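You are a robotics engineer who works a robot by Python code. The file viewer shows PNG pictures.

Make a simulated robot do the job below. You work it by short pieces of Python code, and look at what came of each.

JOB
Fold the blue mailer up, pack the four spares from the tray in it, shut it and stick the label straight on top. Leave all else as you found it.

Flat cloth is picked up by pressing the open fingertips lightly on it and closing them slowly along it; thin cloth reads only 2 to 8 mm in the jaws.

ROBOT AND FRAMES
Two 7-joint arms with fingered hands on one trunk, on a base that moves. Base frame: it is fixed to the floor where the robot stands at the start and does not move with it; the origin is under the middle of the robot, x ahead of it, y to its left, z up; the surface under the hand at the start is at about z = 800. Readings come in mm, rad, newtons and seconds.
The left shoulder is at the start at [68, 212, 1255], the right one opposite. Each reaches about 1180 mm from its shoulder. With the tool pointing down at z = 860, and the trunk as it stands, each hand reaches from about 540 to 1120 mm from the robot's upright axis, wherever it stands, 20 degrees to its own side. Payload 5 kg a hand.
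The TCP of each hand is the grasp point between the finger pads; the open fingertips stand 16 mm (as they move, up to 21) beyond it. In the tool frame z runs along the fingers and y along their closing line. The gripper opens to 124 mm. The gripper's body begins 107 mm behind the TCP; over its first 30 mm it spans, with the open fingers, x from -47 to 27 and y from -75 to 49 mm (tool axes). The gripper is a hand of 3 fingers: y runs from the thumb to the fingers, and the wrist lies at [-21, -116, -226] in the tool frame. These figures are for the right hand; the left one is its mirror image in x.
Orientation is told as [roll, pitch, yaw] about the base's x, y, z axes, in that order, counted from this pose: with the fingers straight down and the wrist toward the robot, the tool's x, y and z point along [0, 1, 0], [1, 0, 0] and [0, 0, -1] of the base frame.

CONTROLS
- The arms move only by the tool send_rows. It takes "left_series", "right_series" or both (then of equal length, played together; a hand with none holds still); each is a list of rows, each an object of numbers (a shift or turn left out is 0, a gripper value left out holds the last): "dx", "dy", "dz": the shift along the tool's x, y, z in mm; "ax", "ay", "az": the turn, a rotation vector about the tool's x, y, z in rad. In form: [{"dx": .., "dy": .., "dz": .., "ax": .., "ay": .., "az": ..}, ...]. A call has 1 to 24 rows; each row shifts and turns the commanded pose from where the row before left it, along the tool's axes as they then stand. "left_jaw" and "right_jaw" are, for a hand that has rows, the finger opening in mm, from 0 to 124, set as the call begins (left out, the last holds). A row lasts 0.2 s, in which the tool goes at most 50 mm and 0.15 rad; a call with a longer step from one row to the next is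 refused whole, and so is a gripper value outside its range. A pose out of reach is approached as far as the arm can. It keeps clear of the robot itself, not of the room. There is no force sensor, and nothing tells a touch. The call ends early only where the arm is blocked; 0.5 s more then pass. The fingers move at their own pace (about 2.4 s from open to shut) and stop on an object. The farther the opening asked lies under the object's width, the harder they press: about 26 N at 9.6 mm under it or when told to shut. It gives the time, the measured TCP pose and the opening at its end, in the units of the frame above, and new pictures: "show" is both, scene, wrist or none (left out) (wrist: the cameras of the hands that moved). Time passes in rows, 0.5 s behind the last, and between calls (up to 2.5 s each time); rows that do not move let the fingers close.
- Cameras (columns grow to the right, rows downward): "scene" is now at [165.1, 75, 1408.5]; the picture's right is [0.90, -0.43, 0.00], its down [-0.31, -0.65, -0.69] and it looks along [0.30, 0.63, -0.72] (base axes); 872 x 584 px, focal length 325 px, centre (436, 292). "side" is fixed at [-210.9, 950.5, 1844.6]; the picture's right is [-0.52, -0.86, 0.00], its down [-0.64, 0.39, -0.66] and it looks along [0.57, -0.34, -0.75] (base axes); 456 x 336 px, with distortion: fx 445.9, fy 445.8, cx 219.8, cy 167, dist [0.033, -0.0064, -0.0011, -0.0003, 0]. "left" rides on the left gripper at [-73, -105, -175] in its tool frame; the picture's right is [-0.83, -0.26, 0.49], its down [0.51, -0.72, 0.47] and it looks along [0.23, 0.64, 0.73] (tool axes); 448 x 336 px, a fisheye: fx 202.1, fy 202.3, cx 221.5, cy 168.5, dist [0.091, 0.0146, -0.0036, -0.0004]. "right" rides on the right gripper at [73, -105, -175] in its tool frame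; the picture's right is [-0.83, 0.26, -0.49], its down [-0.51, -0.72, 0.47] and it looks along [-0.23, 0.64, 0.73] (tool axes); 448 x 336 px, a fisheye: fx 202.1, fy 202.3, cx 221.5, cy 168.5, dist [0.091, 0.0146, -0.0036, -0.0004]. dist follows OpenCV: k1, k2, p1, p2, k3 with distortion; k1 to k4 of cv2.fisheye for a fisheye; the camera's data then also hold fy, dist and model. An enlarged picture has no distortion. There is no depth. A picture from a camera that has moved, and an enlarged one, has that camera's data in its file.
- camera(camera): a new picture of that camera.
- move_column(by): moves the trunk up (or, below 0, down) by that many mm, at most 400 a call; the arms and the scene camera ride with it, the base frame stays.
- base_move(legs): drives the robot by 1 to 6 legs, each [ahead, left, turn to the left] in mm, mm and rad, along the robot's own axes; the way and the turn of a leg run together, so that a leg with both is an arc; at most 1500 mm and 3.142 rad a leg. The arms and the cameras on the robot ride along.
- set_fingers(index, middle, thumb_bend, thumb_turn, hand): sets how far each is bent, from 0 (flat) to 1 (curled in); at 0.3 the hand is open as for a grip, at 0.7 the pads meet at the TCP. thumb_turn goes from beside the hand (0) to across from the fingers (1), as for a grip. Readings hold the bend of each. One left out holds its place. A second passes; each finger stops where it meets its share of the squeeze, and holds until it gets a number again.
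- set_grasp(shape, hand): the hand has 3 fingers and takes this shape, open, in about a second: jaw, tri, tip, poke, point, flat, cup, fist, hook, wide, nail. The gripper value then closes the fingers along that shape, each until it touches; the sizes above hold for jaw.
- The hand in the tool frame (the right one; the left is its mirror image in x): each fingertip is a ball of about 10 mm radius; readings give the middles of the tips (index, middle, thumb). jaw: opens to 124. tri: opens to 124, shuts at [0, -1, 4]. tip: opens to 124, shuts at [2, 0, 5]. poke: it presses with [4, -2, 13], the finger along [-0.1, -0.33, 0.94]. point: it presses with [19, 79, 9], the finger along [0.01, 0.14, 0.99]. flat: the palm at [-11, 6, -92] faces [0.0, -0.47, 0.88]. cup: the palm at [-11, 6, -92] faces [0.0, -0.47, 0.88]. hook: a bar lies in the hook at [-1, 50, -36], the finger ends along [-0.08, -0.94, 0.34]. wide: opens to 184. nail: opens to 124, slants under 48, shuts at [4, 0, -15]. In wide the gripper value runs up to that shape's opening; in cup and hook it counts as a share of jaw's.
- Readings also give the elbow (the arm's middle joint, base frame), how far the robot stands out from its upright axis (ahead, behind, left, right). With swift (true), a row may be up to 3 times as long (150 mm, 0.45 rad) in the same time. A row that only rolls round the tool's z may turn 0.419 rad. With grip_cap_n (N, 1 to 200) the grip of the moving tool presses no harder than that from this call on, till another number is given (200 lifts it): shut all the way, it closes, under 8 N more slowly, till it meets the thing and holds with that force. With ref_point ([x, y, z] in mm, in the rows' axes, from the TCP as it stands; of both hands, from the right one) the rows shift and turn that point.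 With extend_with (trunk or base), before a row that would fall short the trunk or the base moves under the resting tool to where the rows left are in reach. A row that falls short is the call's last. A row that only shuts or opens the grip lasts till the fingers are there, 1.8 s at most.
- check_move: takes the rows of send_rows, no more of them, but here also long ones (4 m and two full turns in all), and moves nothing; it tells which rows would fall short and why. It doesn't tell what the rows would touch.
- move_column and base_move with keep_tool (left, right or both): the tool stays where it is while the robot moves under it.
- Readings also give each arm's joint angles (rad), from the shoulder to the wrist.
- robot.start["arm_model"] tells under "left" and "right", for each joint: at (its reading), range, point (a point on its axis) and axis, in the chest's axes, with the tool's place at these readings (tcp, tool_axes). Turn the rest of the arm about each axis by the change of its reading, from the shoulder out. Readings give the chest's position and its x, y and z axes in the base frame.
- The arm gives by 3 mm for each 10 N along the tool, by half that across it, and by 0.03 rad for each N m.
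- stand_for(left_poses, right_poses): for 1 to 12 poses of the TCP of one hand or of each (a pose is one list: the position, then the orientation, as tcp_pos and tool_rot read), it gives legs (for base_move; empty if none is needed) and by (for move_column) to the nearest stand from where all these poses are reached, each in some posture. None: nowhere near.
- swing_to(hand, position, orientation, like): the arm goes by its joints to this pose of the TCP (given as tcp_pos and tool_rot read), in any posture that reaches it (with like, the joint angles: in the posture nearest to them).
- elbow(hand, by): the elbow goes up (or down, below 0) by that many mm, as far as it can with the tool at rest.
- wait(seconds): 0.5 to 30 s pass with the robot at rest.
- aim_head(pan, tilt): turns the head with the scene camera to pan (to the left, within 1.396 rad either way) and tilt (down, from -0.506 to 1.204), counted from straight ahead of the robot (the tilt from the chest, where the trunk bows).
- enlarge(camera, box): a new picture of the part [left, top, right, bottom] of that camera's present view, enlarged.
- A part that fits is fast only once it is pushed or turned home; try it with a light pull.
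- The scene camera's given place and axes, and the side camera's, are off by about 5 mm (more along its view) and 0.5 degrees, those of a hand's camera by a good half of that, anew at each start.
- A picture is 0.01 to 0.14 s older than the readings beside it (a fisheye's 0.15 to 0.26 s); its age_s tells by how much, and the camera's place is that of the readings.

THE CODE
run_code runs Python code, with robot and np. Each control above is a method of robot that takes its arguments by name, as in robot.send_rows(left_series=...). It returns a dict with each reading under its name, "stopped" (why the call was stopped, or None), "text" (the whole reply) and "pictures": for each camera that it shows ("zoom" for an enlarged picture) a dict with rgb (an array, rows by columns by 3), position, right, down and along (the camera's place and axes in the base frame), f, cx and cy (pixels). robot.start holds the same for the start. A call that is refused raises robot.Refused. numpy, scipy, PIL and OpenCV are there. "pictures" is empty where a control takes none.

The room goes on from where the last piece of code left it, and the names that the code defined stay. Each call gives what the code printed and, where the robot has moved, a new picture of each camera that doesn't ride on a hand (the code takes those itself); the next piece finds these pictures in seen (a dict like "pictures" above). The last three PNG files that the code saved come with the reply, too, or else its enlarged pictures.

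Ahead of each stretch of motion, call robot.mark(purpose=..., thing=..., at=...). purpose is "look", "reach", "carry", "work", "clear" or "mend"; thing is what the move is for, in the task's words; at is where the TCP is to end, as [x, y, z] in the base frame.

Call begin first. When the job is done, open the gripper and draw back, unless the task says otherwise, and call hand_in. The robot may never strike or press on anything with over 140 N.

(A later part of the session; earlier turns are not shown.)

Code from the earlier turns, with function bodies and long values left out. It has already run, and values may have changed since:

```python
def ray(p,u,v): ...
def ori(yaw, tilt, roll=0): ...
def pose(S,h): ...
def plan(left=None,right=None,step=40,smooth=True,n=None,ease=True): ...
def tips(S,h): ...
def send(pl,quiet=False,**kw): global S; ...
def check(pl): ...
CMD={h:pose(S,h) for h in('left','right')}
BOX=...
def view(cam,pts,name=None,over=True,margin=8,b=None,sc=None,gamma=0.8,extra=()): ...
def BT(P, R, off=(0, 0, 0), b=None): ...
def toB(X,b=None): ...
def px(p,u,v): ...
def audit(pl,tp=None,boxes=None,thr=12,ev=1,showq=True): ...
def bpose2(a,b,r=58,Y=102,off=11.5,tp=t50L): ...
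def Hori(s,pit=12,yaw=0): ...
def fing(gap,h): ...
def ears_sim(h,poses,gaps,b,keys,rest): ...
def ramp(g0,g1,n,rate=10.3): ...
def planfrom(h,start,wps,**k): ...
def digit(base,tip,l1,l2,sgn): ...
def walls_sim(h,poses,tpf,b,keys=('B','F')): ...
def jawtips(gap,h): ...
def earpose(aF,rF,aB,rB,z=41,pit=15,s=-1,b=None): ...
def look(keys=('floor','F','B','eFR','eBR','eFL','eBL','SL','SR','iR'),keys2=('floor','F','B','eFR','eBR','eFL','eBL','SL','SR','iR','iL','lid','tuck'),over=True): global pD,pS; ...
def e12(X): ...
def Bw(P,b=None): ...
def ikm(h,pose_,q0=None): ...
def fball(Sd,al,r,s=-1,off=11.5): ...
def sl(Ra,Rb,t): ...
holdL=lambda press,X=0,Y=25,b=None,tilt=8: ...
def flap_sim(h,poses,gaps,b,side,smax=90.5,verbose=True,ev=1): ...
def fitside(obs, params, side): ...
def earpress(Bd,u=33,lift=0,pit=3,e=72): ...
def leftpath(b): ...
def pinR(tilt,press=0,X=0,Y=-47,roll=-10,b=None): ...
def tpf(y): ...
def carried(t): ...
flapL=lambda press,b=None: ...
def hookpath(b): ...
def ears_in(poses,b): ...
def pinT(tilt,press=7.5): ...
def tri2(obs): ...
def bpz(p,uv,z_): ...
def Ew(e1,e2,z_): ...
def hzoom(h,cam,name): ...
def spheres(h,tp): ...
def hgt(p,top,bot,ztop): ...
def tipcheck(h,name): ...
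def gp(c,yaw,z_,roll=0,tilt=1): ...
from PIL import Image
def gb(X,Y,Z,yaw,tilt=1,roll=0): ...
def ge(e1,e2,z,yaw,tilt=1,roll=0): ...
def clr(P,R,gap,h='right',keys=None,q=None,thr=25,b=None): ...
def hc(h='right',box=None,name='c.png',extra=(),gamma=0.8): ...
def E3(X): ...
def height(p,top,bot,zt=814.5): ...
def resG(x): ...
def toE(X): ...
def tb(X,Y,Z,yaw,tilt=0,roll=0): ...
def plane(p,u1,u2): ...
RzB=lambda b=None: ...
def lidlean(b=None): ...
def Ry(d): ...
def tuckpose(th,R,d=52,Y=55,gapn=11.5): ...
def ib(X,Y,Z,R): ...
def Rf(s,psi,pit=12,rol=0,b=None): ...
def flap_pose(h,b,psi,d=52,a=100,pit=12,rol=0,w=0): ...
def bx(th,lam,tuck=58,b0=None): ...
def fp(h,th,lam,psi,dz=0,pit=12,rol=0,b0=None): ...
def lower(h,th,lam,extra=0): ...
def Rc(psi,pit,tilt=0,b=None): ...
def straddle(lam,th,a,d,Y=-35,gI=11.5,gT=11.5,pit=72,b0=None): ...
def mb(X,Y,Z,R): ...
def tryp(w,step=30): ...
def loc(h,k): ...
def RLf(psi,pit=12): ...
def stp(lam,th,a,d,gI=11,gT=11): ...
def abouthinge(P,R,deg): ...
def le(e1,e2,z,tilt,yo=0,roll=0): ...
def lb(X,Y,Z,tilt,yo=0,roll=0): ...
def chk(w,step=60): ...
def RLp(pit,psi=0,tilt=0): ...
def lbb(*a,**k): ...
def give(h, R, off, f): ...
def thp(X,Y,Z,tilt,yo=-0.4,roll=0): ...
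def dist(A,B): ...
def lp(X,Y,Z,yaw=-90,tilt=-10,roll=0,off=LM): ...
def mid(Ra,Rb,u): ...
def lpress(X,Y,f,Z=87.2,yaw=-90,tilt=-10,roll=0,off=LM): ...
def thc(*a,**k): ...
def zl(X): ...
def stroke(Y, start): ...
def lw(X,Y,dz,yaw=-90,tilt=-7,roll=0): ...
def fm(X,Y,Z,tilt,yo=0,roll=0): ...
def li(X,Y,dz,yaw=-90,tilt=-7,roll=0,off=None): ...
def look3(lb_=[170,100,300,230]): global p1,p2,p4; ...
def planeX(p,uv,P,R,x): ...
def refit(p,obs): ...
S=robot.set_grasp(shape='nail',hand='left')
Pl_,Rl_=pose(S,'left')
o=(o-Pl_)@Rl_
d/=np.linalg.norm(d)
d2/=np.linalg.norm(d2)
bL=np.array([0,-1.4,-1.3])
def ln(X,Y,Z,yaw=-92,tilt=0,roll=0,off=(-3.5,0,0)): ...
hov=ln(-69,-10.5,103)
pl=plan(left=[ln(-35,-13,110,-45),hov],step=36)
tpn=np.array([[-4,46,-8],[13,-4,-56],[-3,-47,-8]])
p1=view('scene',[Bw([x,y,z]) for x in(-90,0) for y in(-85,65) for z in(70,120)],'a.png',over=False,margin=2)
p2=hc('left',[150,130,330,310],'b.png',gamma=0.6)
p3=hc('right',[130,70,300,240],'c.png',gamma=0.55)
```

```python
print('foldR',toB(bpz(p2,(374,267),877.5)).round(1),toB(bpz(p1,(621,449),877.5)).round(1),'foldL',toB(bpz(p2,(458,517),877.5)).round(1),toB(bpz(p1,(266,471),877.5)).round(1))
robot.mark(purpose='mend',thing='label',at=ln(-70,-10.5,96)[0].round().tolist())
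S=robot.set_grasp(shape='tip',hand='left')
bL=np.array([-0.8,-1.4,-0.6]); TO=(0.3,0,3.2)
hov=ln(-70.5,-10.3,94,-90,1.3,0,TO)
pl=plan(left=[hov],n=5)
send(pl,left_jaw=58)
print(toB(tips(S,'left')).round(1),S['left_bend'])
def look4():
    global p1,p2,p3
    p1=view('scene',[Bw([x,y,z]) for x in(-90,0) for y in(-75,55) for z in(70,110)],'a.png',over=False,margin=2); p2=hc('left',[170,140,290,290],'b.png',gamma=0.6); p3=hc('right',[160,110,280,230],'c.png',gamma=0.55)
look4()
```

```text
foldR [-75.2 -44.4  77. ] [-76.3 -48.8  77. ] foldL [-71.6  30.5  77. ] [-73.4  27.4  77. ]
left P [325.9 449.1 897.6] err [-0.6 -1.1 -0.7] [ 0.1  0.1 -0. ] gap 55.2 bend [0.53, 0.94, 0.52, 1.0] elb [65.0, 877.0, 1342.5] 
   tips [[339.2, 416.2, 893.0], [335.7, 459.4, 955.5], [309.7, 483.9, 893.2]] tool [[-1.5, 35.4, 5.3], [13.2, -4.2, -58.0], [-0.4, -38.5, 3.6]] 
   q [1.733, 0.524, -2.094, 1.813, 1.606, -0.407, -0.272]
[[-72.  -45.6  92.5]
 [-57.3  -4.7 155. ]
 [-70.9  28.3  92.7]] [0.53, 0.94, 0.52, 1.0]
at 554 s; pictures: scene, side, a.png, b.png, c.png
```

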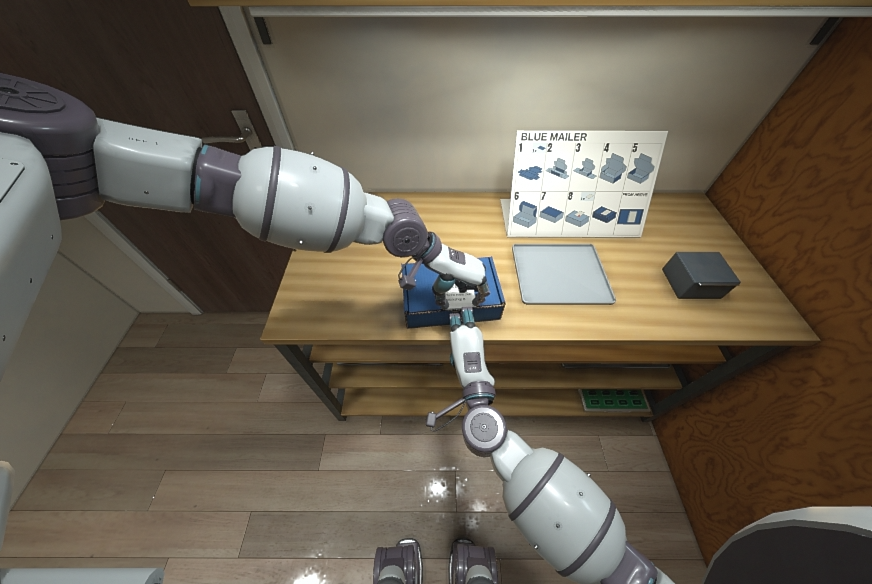

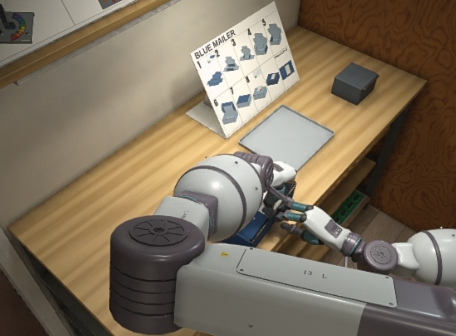

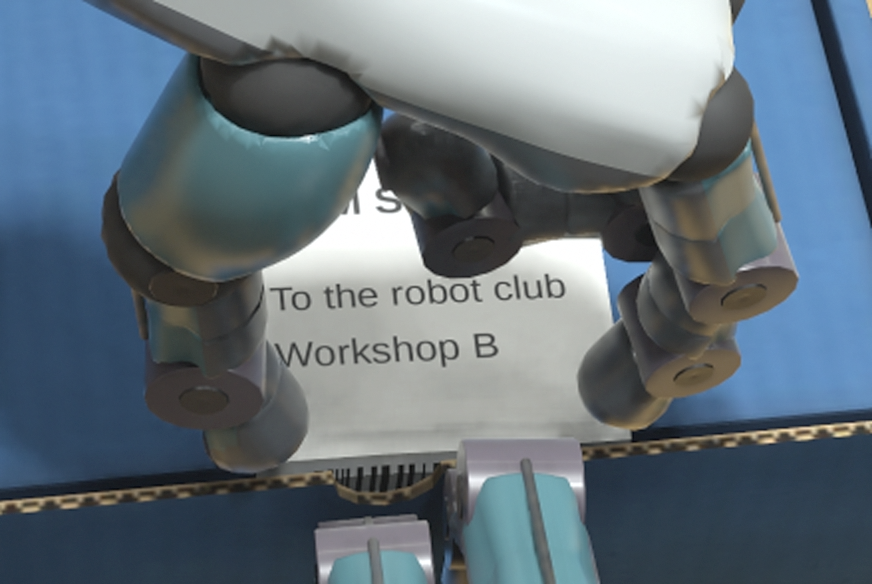

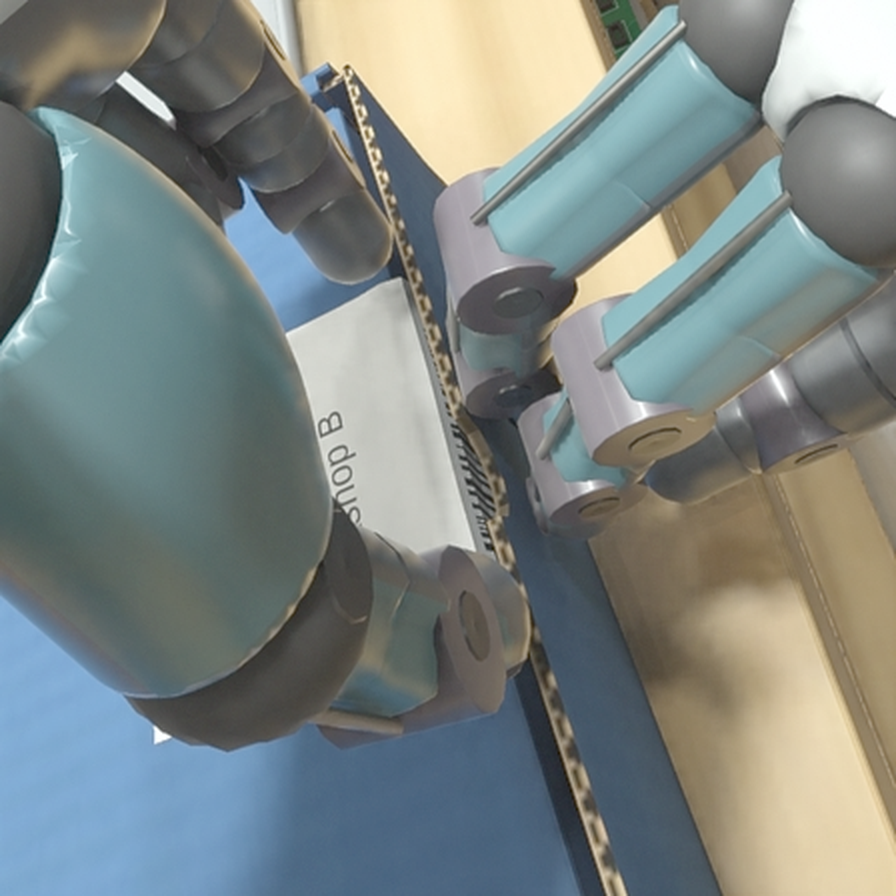

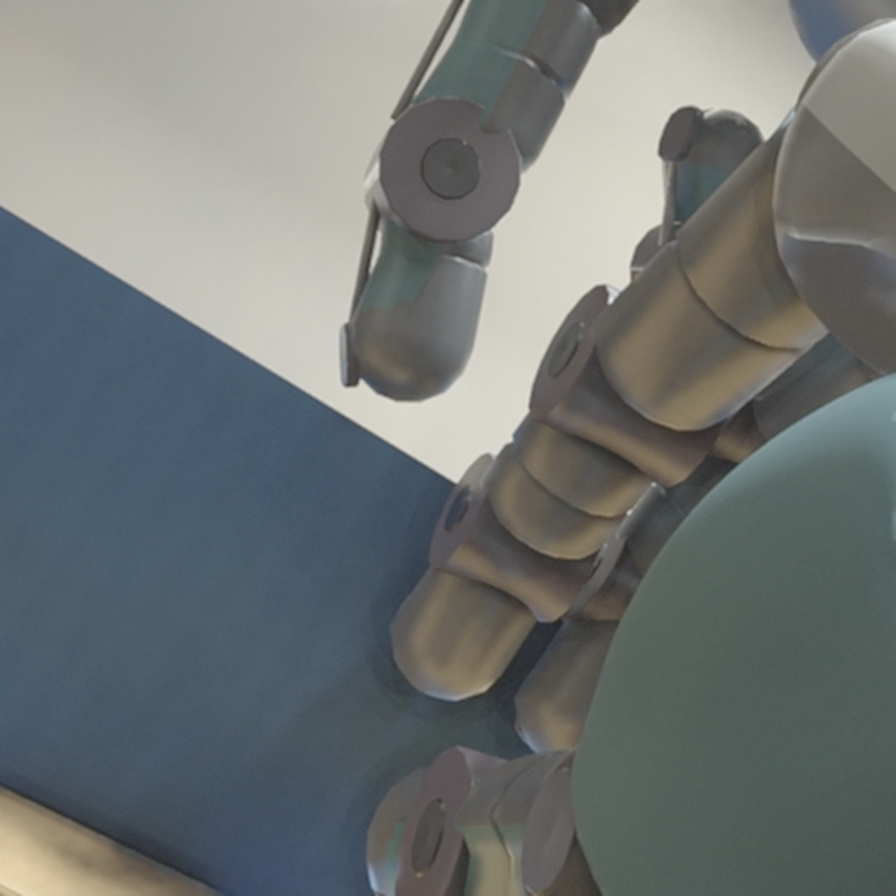

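```python
def lt(X,Y,Z,yaw=-90,tilt=1.3,roll=0): return ln(X,Y,Z,yaw,tilt,roll,TO)
pl={'left':[lt(-70,-10.5,z) for z in(93,90.5,88,85.5,84.3)]}
robot.mark(purpose='mend',thing='label',at=pl['left'][-1][0].round().tolist())
send(pl,left_jaw=62)
print(toB(tips(S,'left')).round(1)); look4()
```

```text
left P [327.2 449.5 891.2] err [ 0.2 -0.8  2.6] [0.5 0.2 0.1] gap 61.1 bend [0.5, 0.93, 0.5, 1.0] elb [67.0, 874.1, 1337.8] 
   tips [[344.0, 413.4, 886.7], [337.6, 458.9, 948.7], [310.0, 487.4, 888.2]] tool [[0.3, 39.8, 5.0], [13.4, -3.5, -57.5], [0.1, -41.6, 2.5]] 
   q [1.724, 0.517, -2.093, 1.801, 1.604, -0.41, -0.274]
[[-68.8 -50.1  86.2]
 [-55.8  -6.  148.2]
 [-69.1  31.3  87.7]]
at 555 s; pictures: scene, side, a.png, b.png, c.png
```

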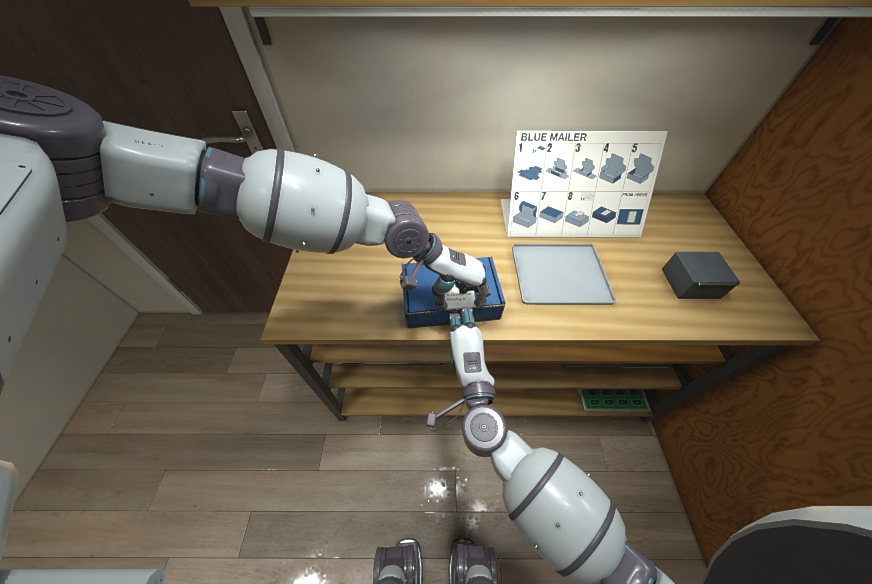

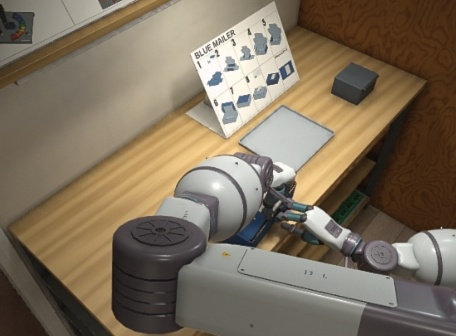

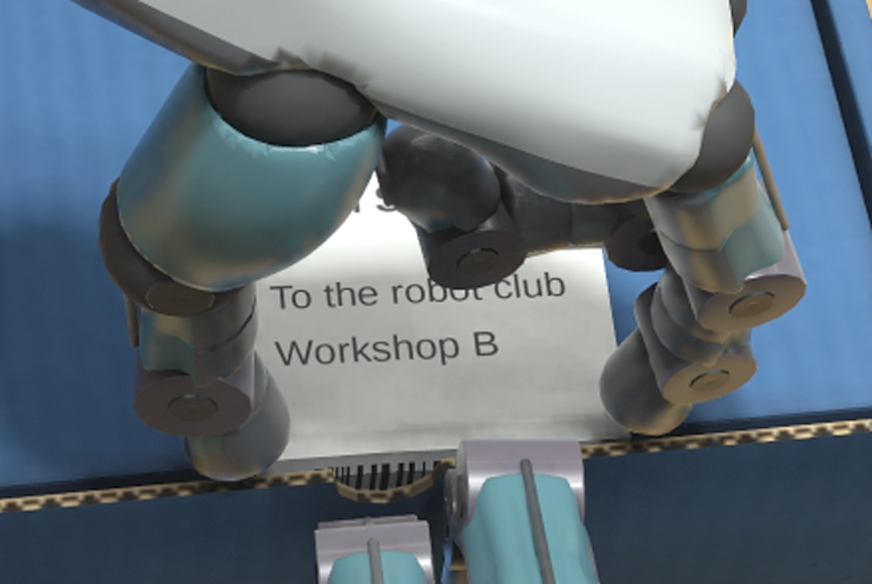

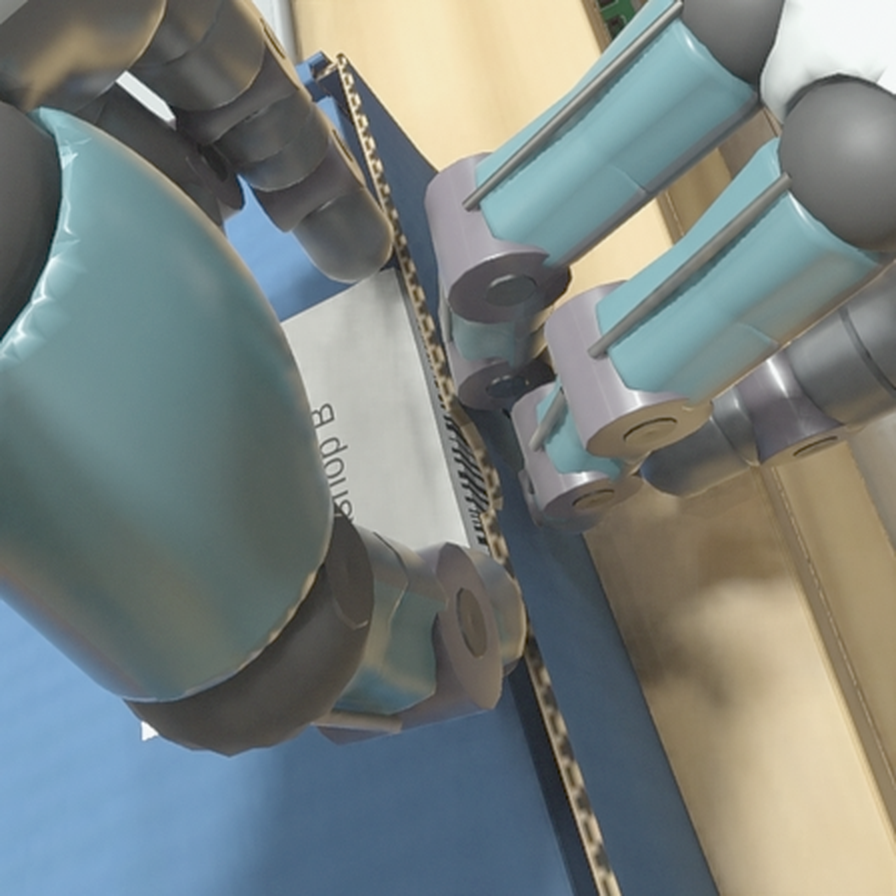

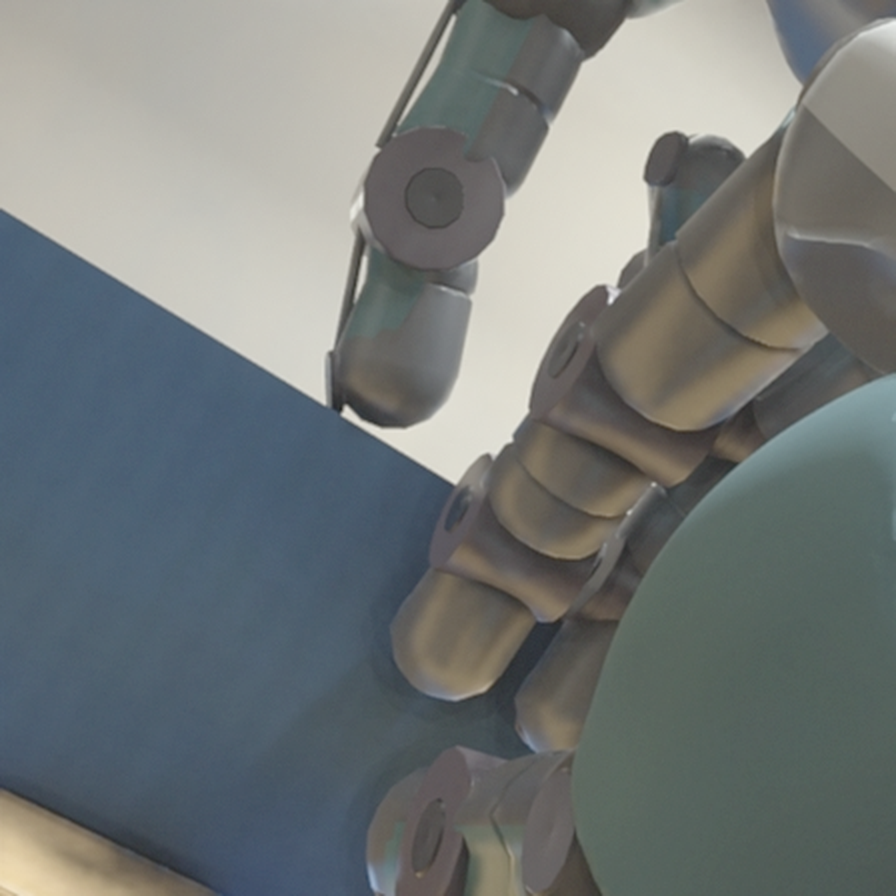

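```python
print('rcam',toB(p3['position']).round(1))
def planeB(p,uv,ax,val):
    o,d=ray(p,*px(p,*uv)); ob=toB(o); db=d@RzB(); return ob+db*(val-ob[ax])/db[ax]
print('wall top',planeB(p3,(335,410),0,-82).round(1),planeB(p3,(100,270),0,-82).round(1),'nail',planeB(p3,(335,412),0,-70).round(1),'ball',planeB(p3,(397,371),0,-70).round(1))
X,e=tri2([(p3,(397,371)),(p1,(238,432))]); print('thumb ball',toB(X).round(1),e)
X,e=tri2([(p2,(347,238)),(p1,(645,392))]); print('index ball',toB(X).round(1),e)
pa=view('scene',[Bw([x,y,z]) for x in(-85,-55) for y in(15,48) for z in(72,95)],'a.png',over=False,margin=0,gamma=0.6)
pb=view('scene',[Bw([x,y,z]) for x in(-85,-55) for y in(-68,-35) for z in(72,95)],'b.png',over=False,margin=0,gamma=0.6)
pc=hc('left',[195,150,235,200],'c.png',gamma=0.55)
```

```text
rcam [-301.9   87.8   52.9]
wall top [-82.   40.7  73.6] [-82.   81.9  73.2] nail [-70.   38.   74.5] ball [-70.   32.4  85.7]
thumb ball [-71.3  31.8  85.5] 0.9226548577368657
index ball [-70.4 -51.8  85.1] 0.34535554395956447
at 555 s; pictures: a.png, b.png, c.png
```

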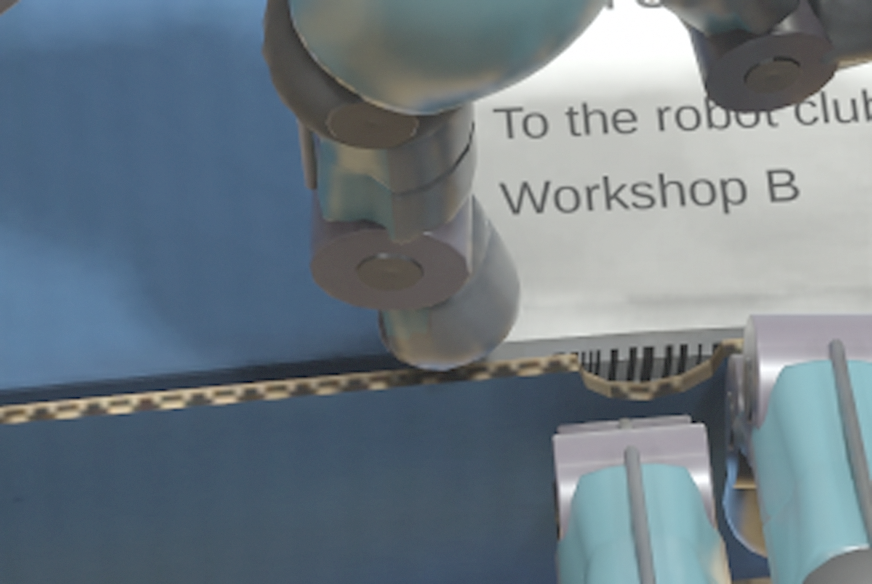

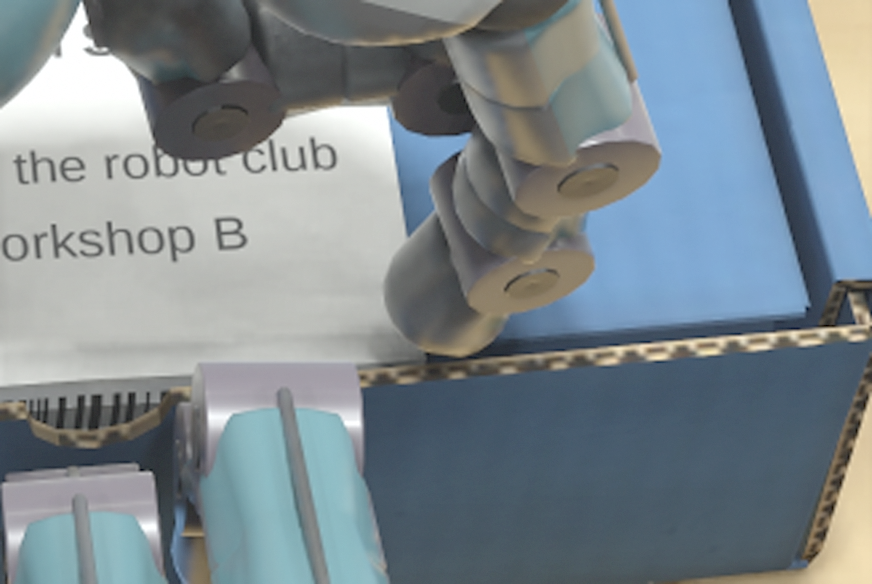

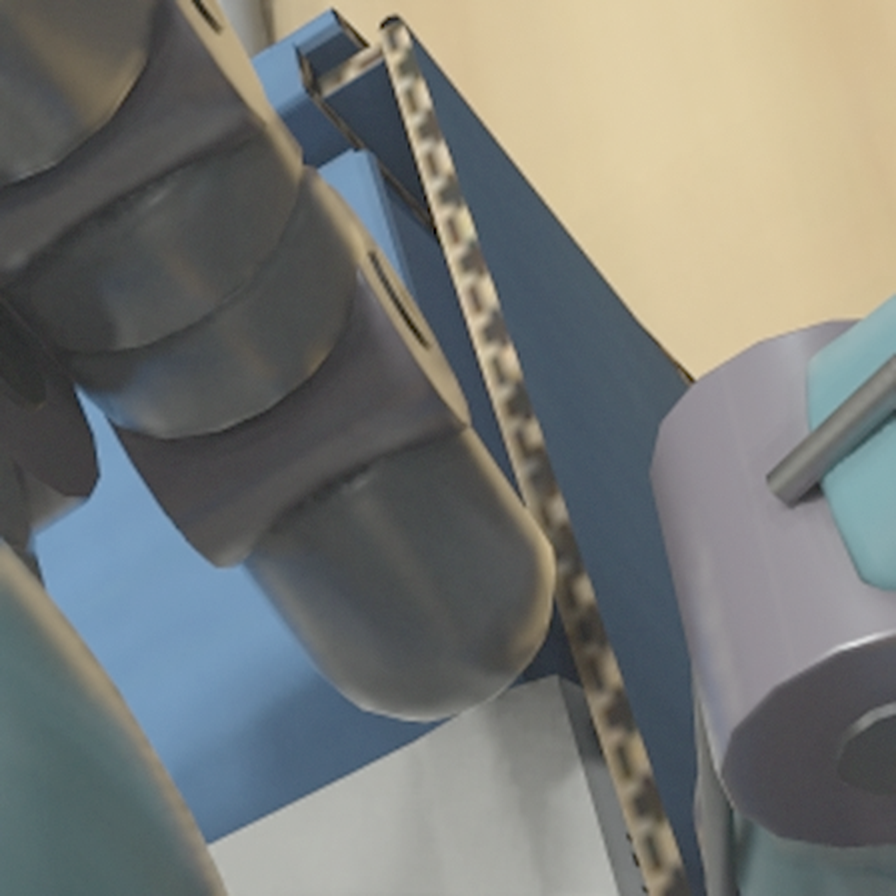

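```python
pz=hc('right',[192,150,228,186],None,gamma=1)
im=np.asarray(pz['rgb']).astype(float); lo,hi=np.percentile(im,[2,99.5]); 
Image.fromarray(np.clip((im-lo)/(hi-lo),0,1).__pow__(0.8).__mul__(255).astype(np.uint8)).resize((896,896),Image.LANCZOS).save('a.png')
pw=hc('right',[100,90,220,210],'b.png',gamma=0.6)
pq=hc('left',[225,215,275,275],'c.png',gamma=0.55)
```

```text
at 555 s; pictures: a.png, b.png, c.png
```

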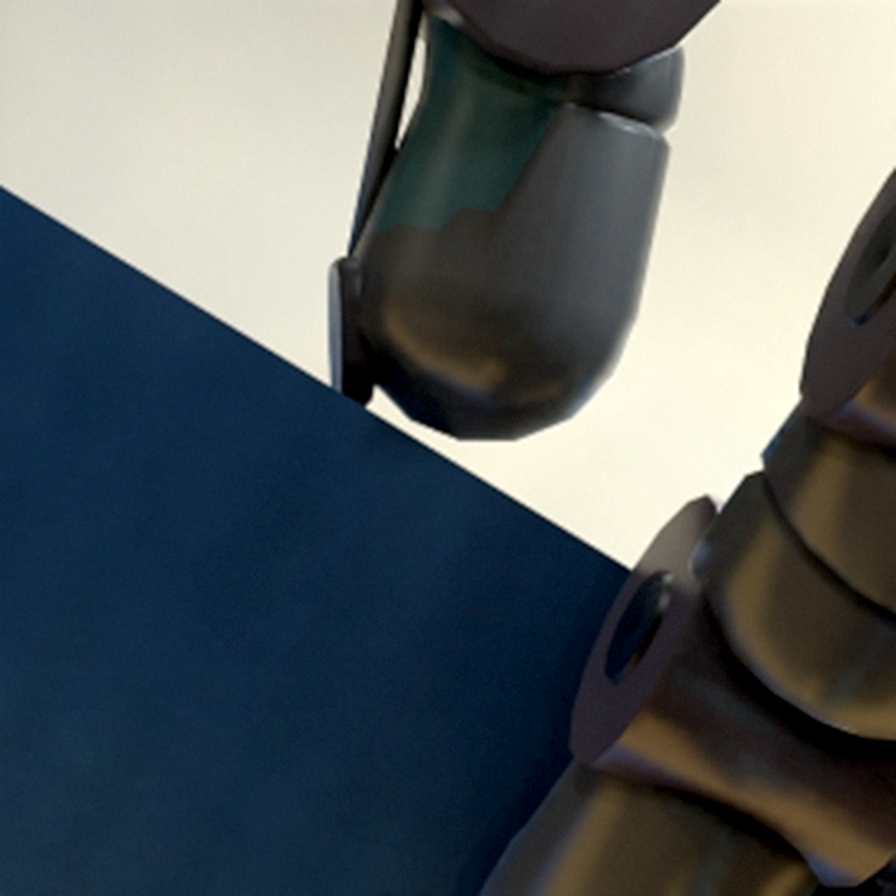

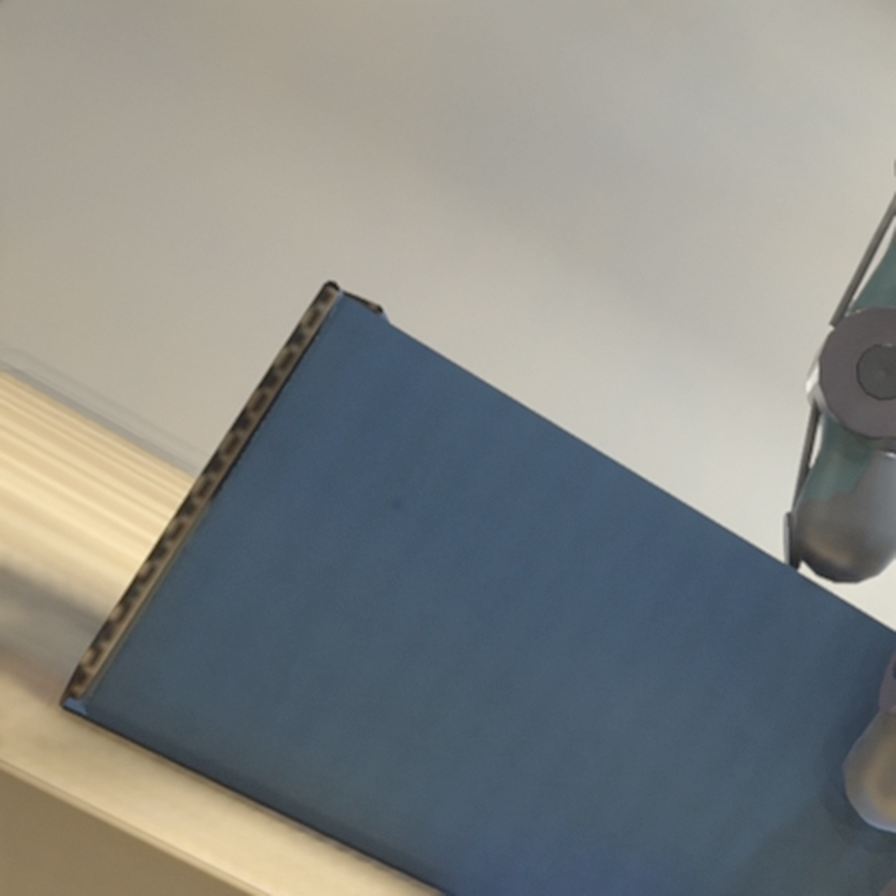

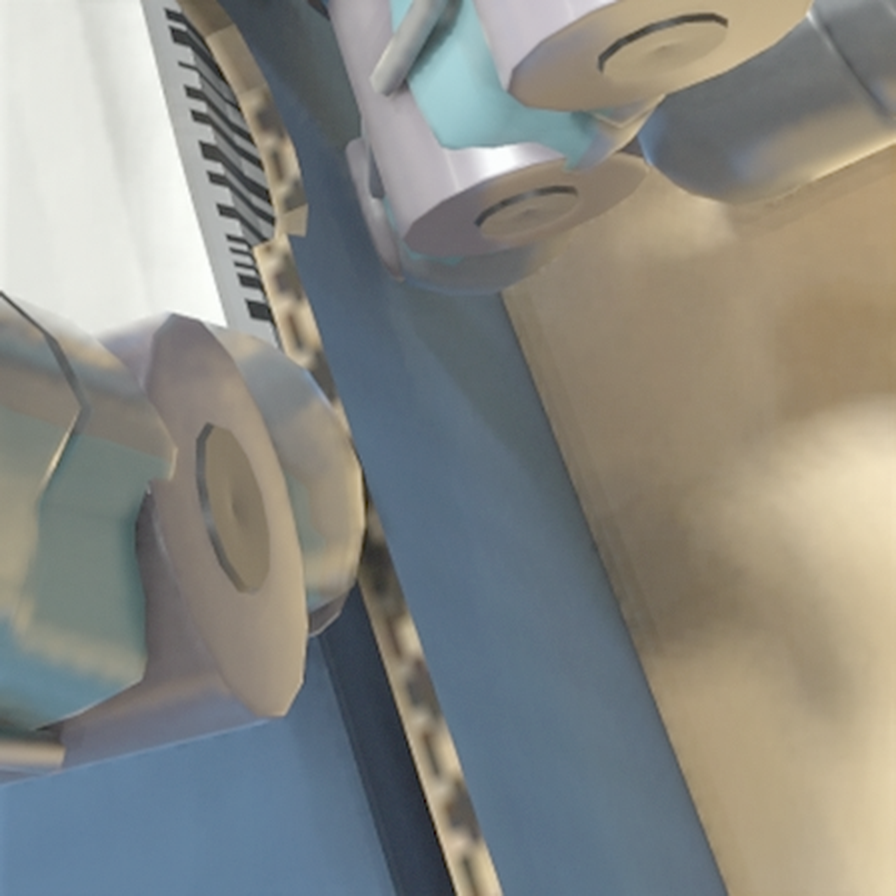

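```python
robot.mark(purpose='mend',thing='label',at=CMD['left'][0].round().tolist())
send({'left':[CMD['left']]*4},left_jaw=30,grip_cap_n=12)
print(toB(tips(S,'left')).round(1)); look4()
```

```text
left P [327.5 446.1 893.2] err [ 0.5 -4.2  4.6] [0.4 0.3 0.1] gap 27.8 bend [0.58, 0.93, 0.62, 1.0] elb [67.4, 873.1, 1341.0] 
   tips [[337.3, 421.9, 889.2], [338.0, 455.6, 950.6], [317.4, 467.6, 889.1]] tool [[-1.1, 26.0, 4.4], [13.4, -3.5, -57.5], [-0.3, -23.8, 3.8]] 
   q [1.724, 0.517, -2.093, 1.803, 1.602, -0.41, -0.269]
[[-71.3 -39.5  88.7]
 [-56.8  -9.2 150.1]
 [-70.6  10.3  88.6]]
at 557 s; pictures: scene, side, a.png, b.png, c.png
```

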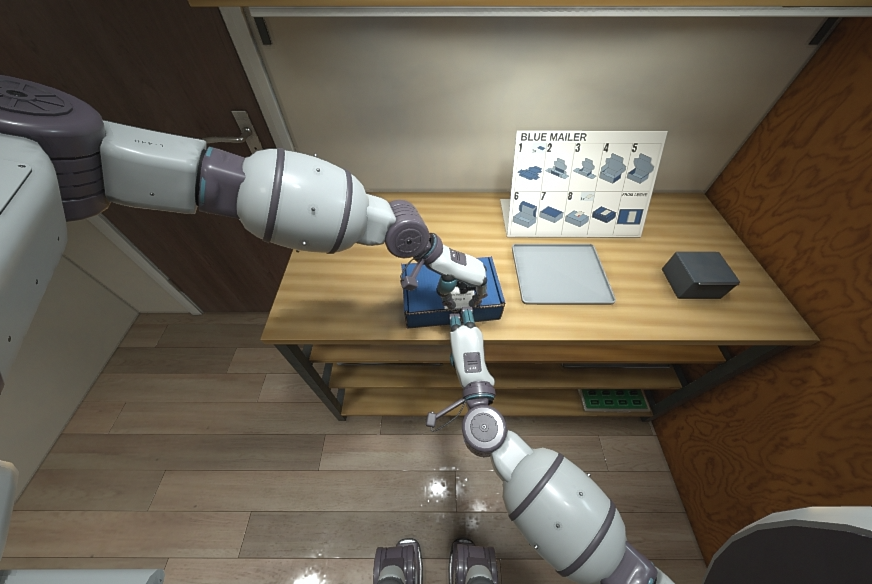

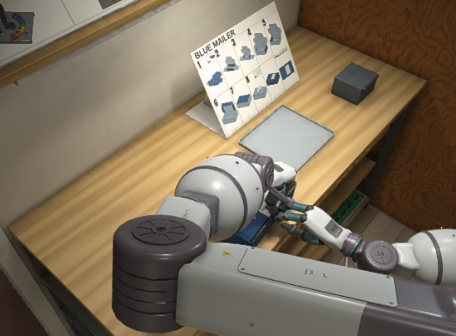

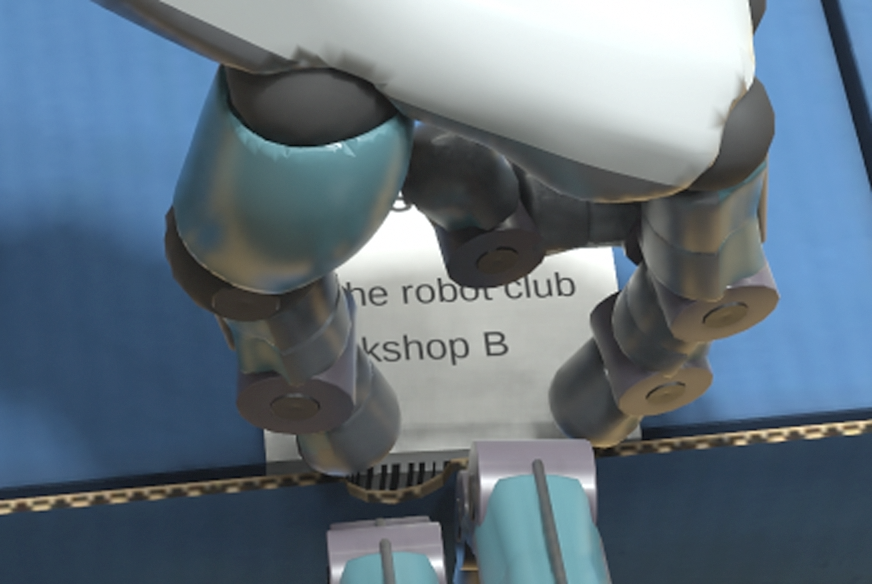

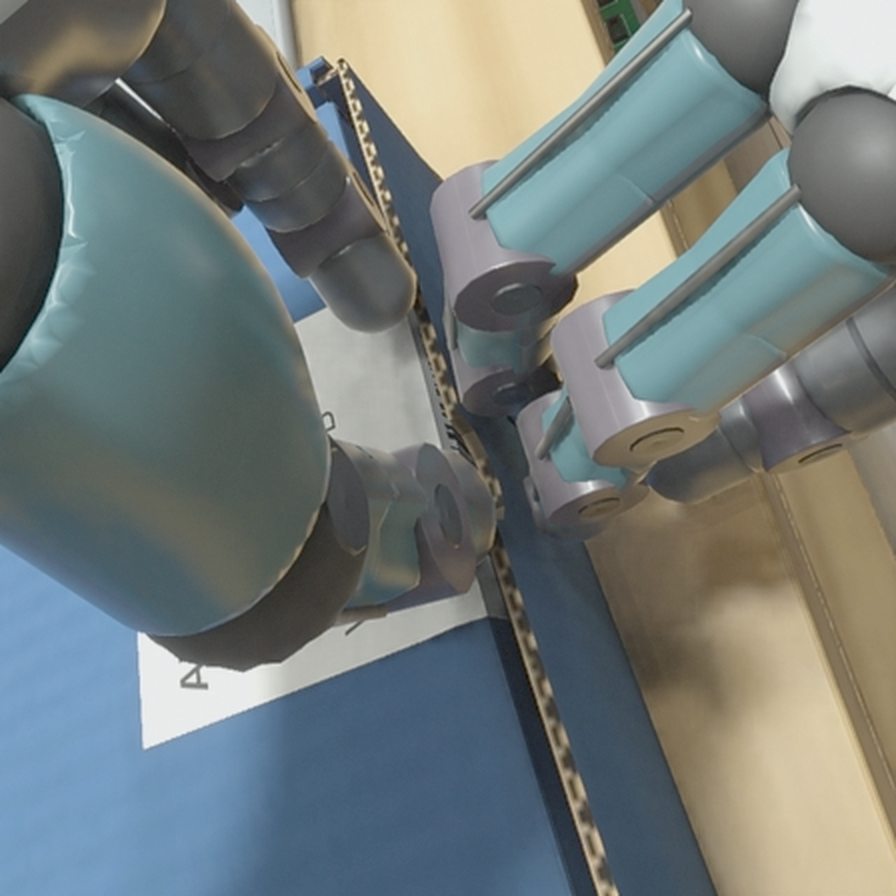

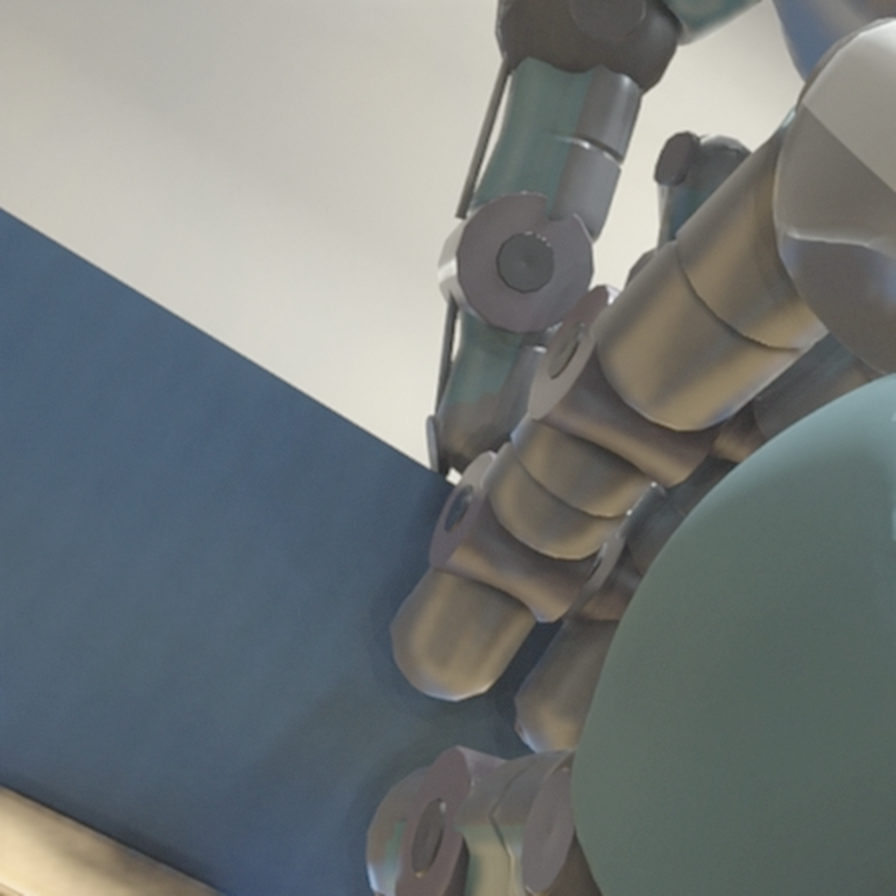

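```python
c=Bw([0,-2,0]); BOX['x'],BOX['y']=float(c[0]),float(c[1])
Pl,Rl=CMD['left']; Pr,Rr=CMD['right']; ex=RzB()@np.array([1.,0,0])
hov=lt(-37.5,-28,94,-2.5,3)
wl=[(Pl+[0,0,14],Rl),lt(-52,-20,106,-48,2),hov]
pL=planfrom('left',CMD['left'],wl,step=36); pR=planfrom('right',CMD['right'],[(Pr-ex*45+[0,0,6],Rr)],n=5); pR+=[pR[-1]]*(len(pL)-5)
pl={'left':pL,'right':pR}
tpt=np.array([[-0.5,34,4.8],[13,-4,-57],[0,-34.5,3]])
audit(pl,{'left':tpt},thr=-30); check(pl)
```

```text
0 hands 27 thumb/index
1 hands 34 thumb/index
left q end [ 1.35  0.41 -1.68  1.92  0.43 -1.51  1.69] min margin 0.44 j 3 elb [  68.  821. 1187.]
right q end [-0.1   0.46 -0.68  2.03  1.6   0.73 -1.44] min margin 0.48 j 4 elb [-180.  -73.  938.]
14 rows: every row is in reach
left fingertips at the last pose, as now bent (base frame): [[390.0, 454.0, 893.0], [354.0, 454.0, 954.0], [343.0, 435.0, 892.0]]
right fingertips at the last pose, as now bent (base frame): [[263.0, 439.0, 862.0], [271.0, 417.0, 862.0], [249.0, 424.0, 836.0]]
at 557 s; pictures: scene, side
```

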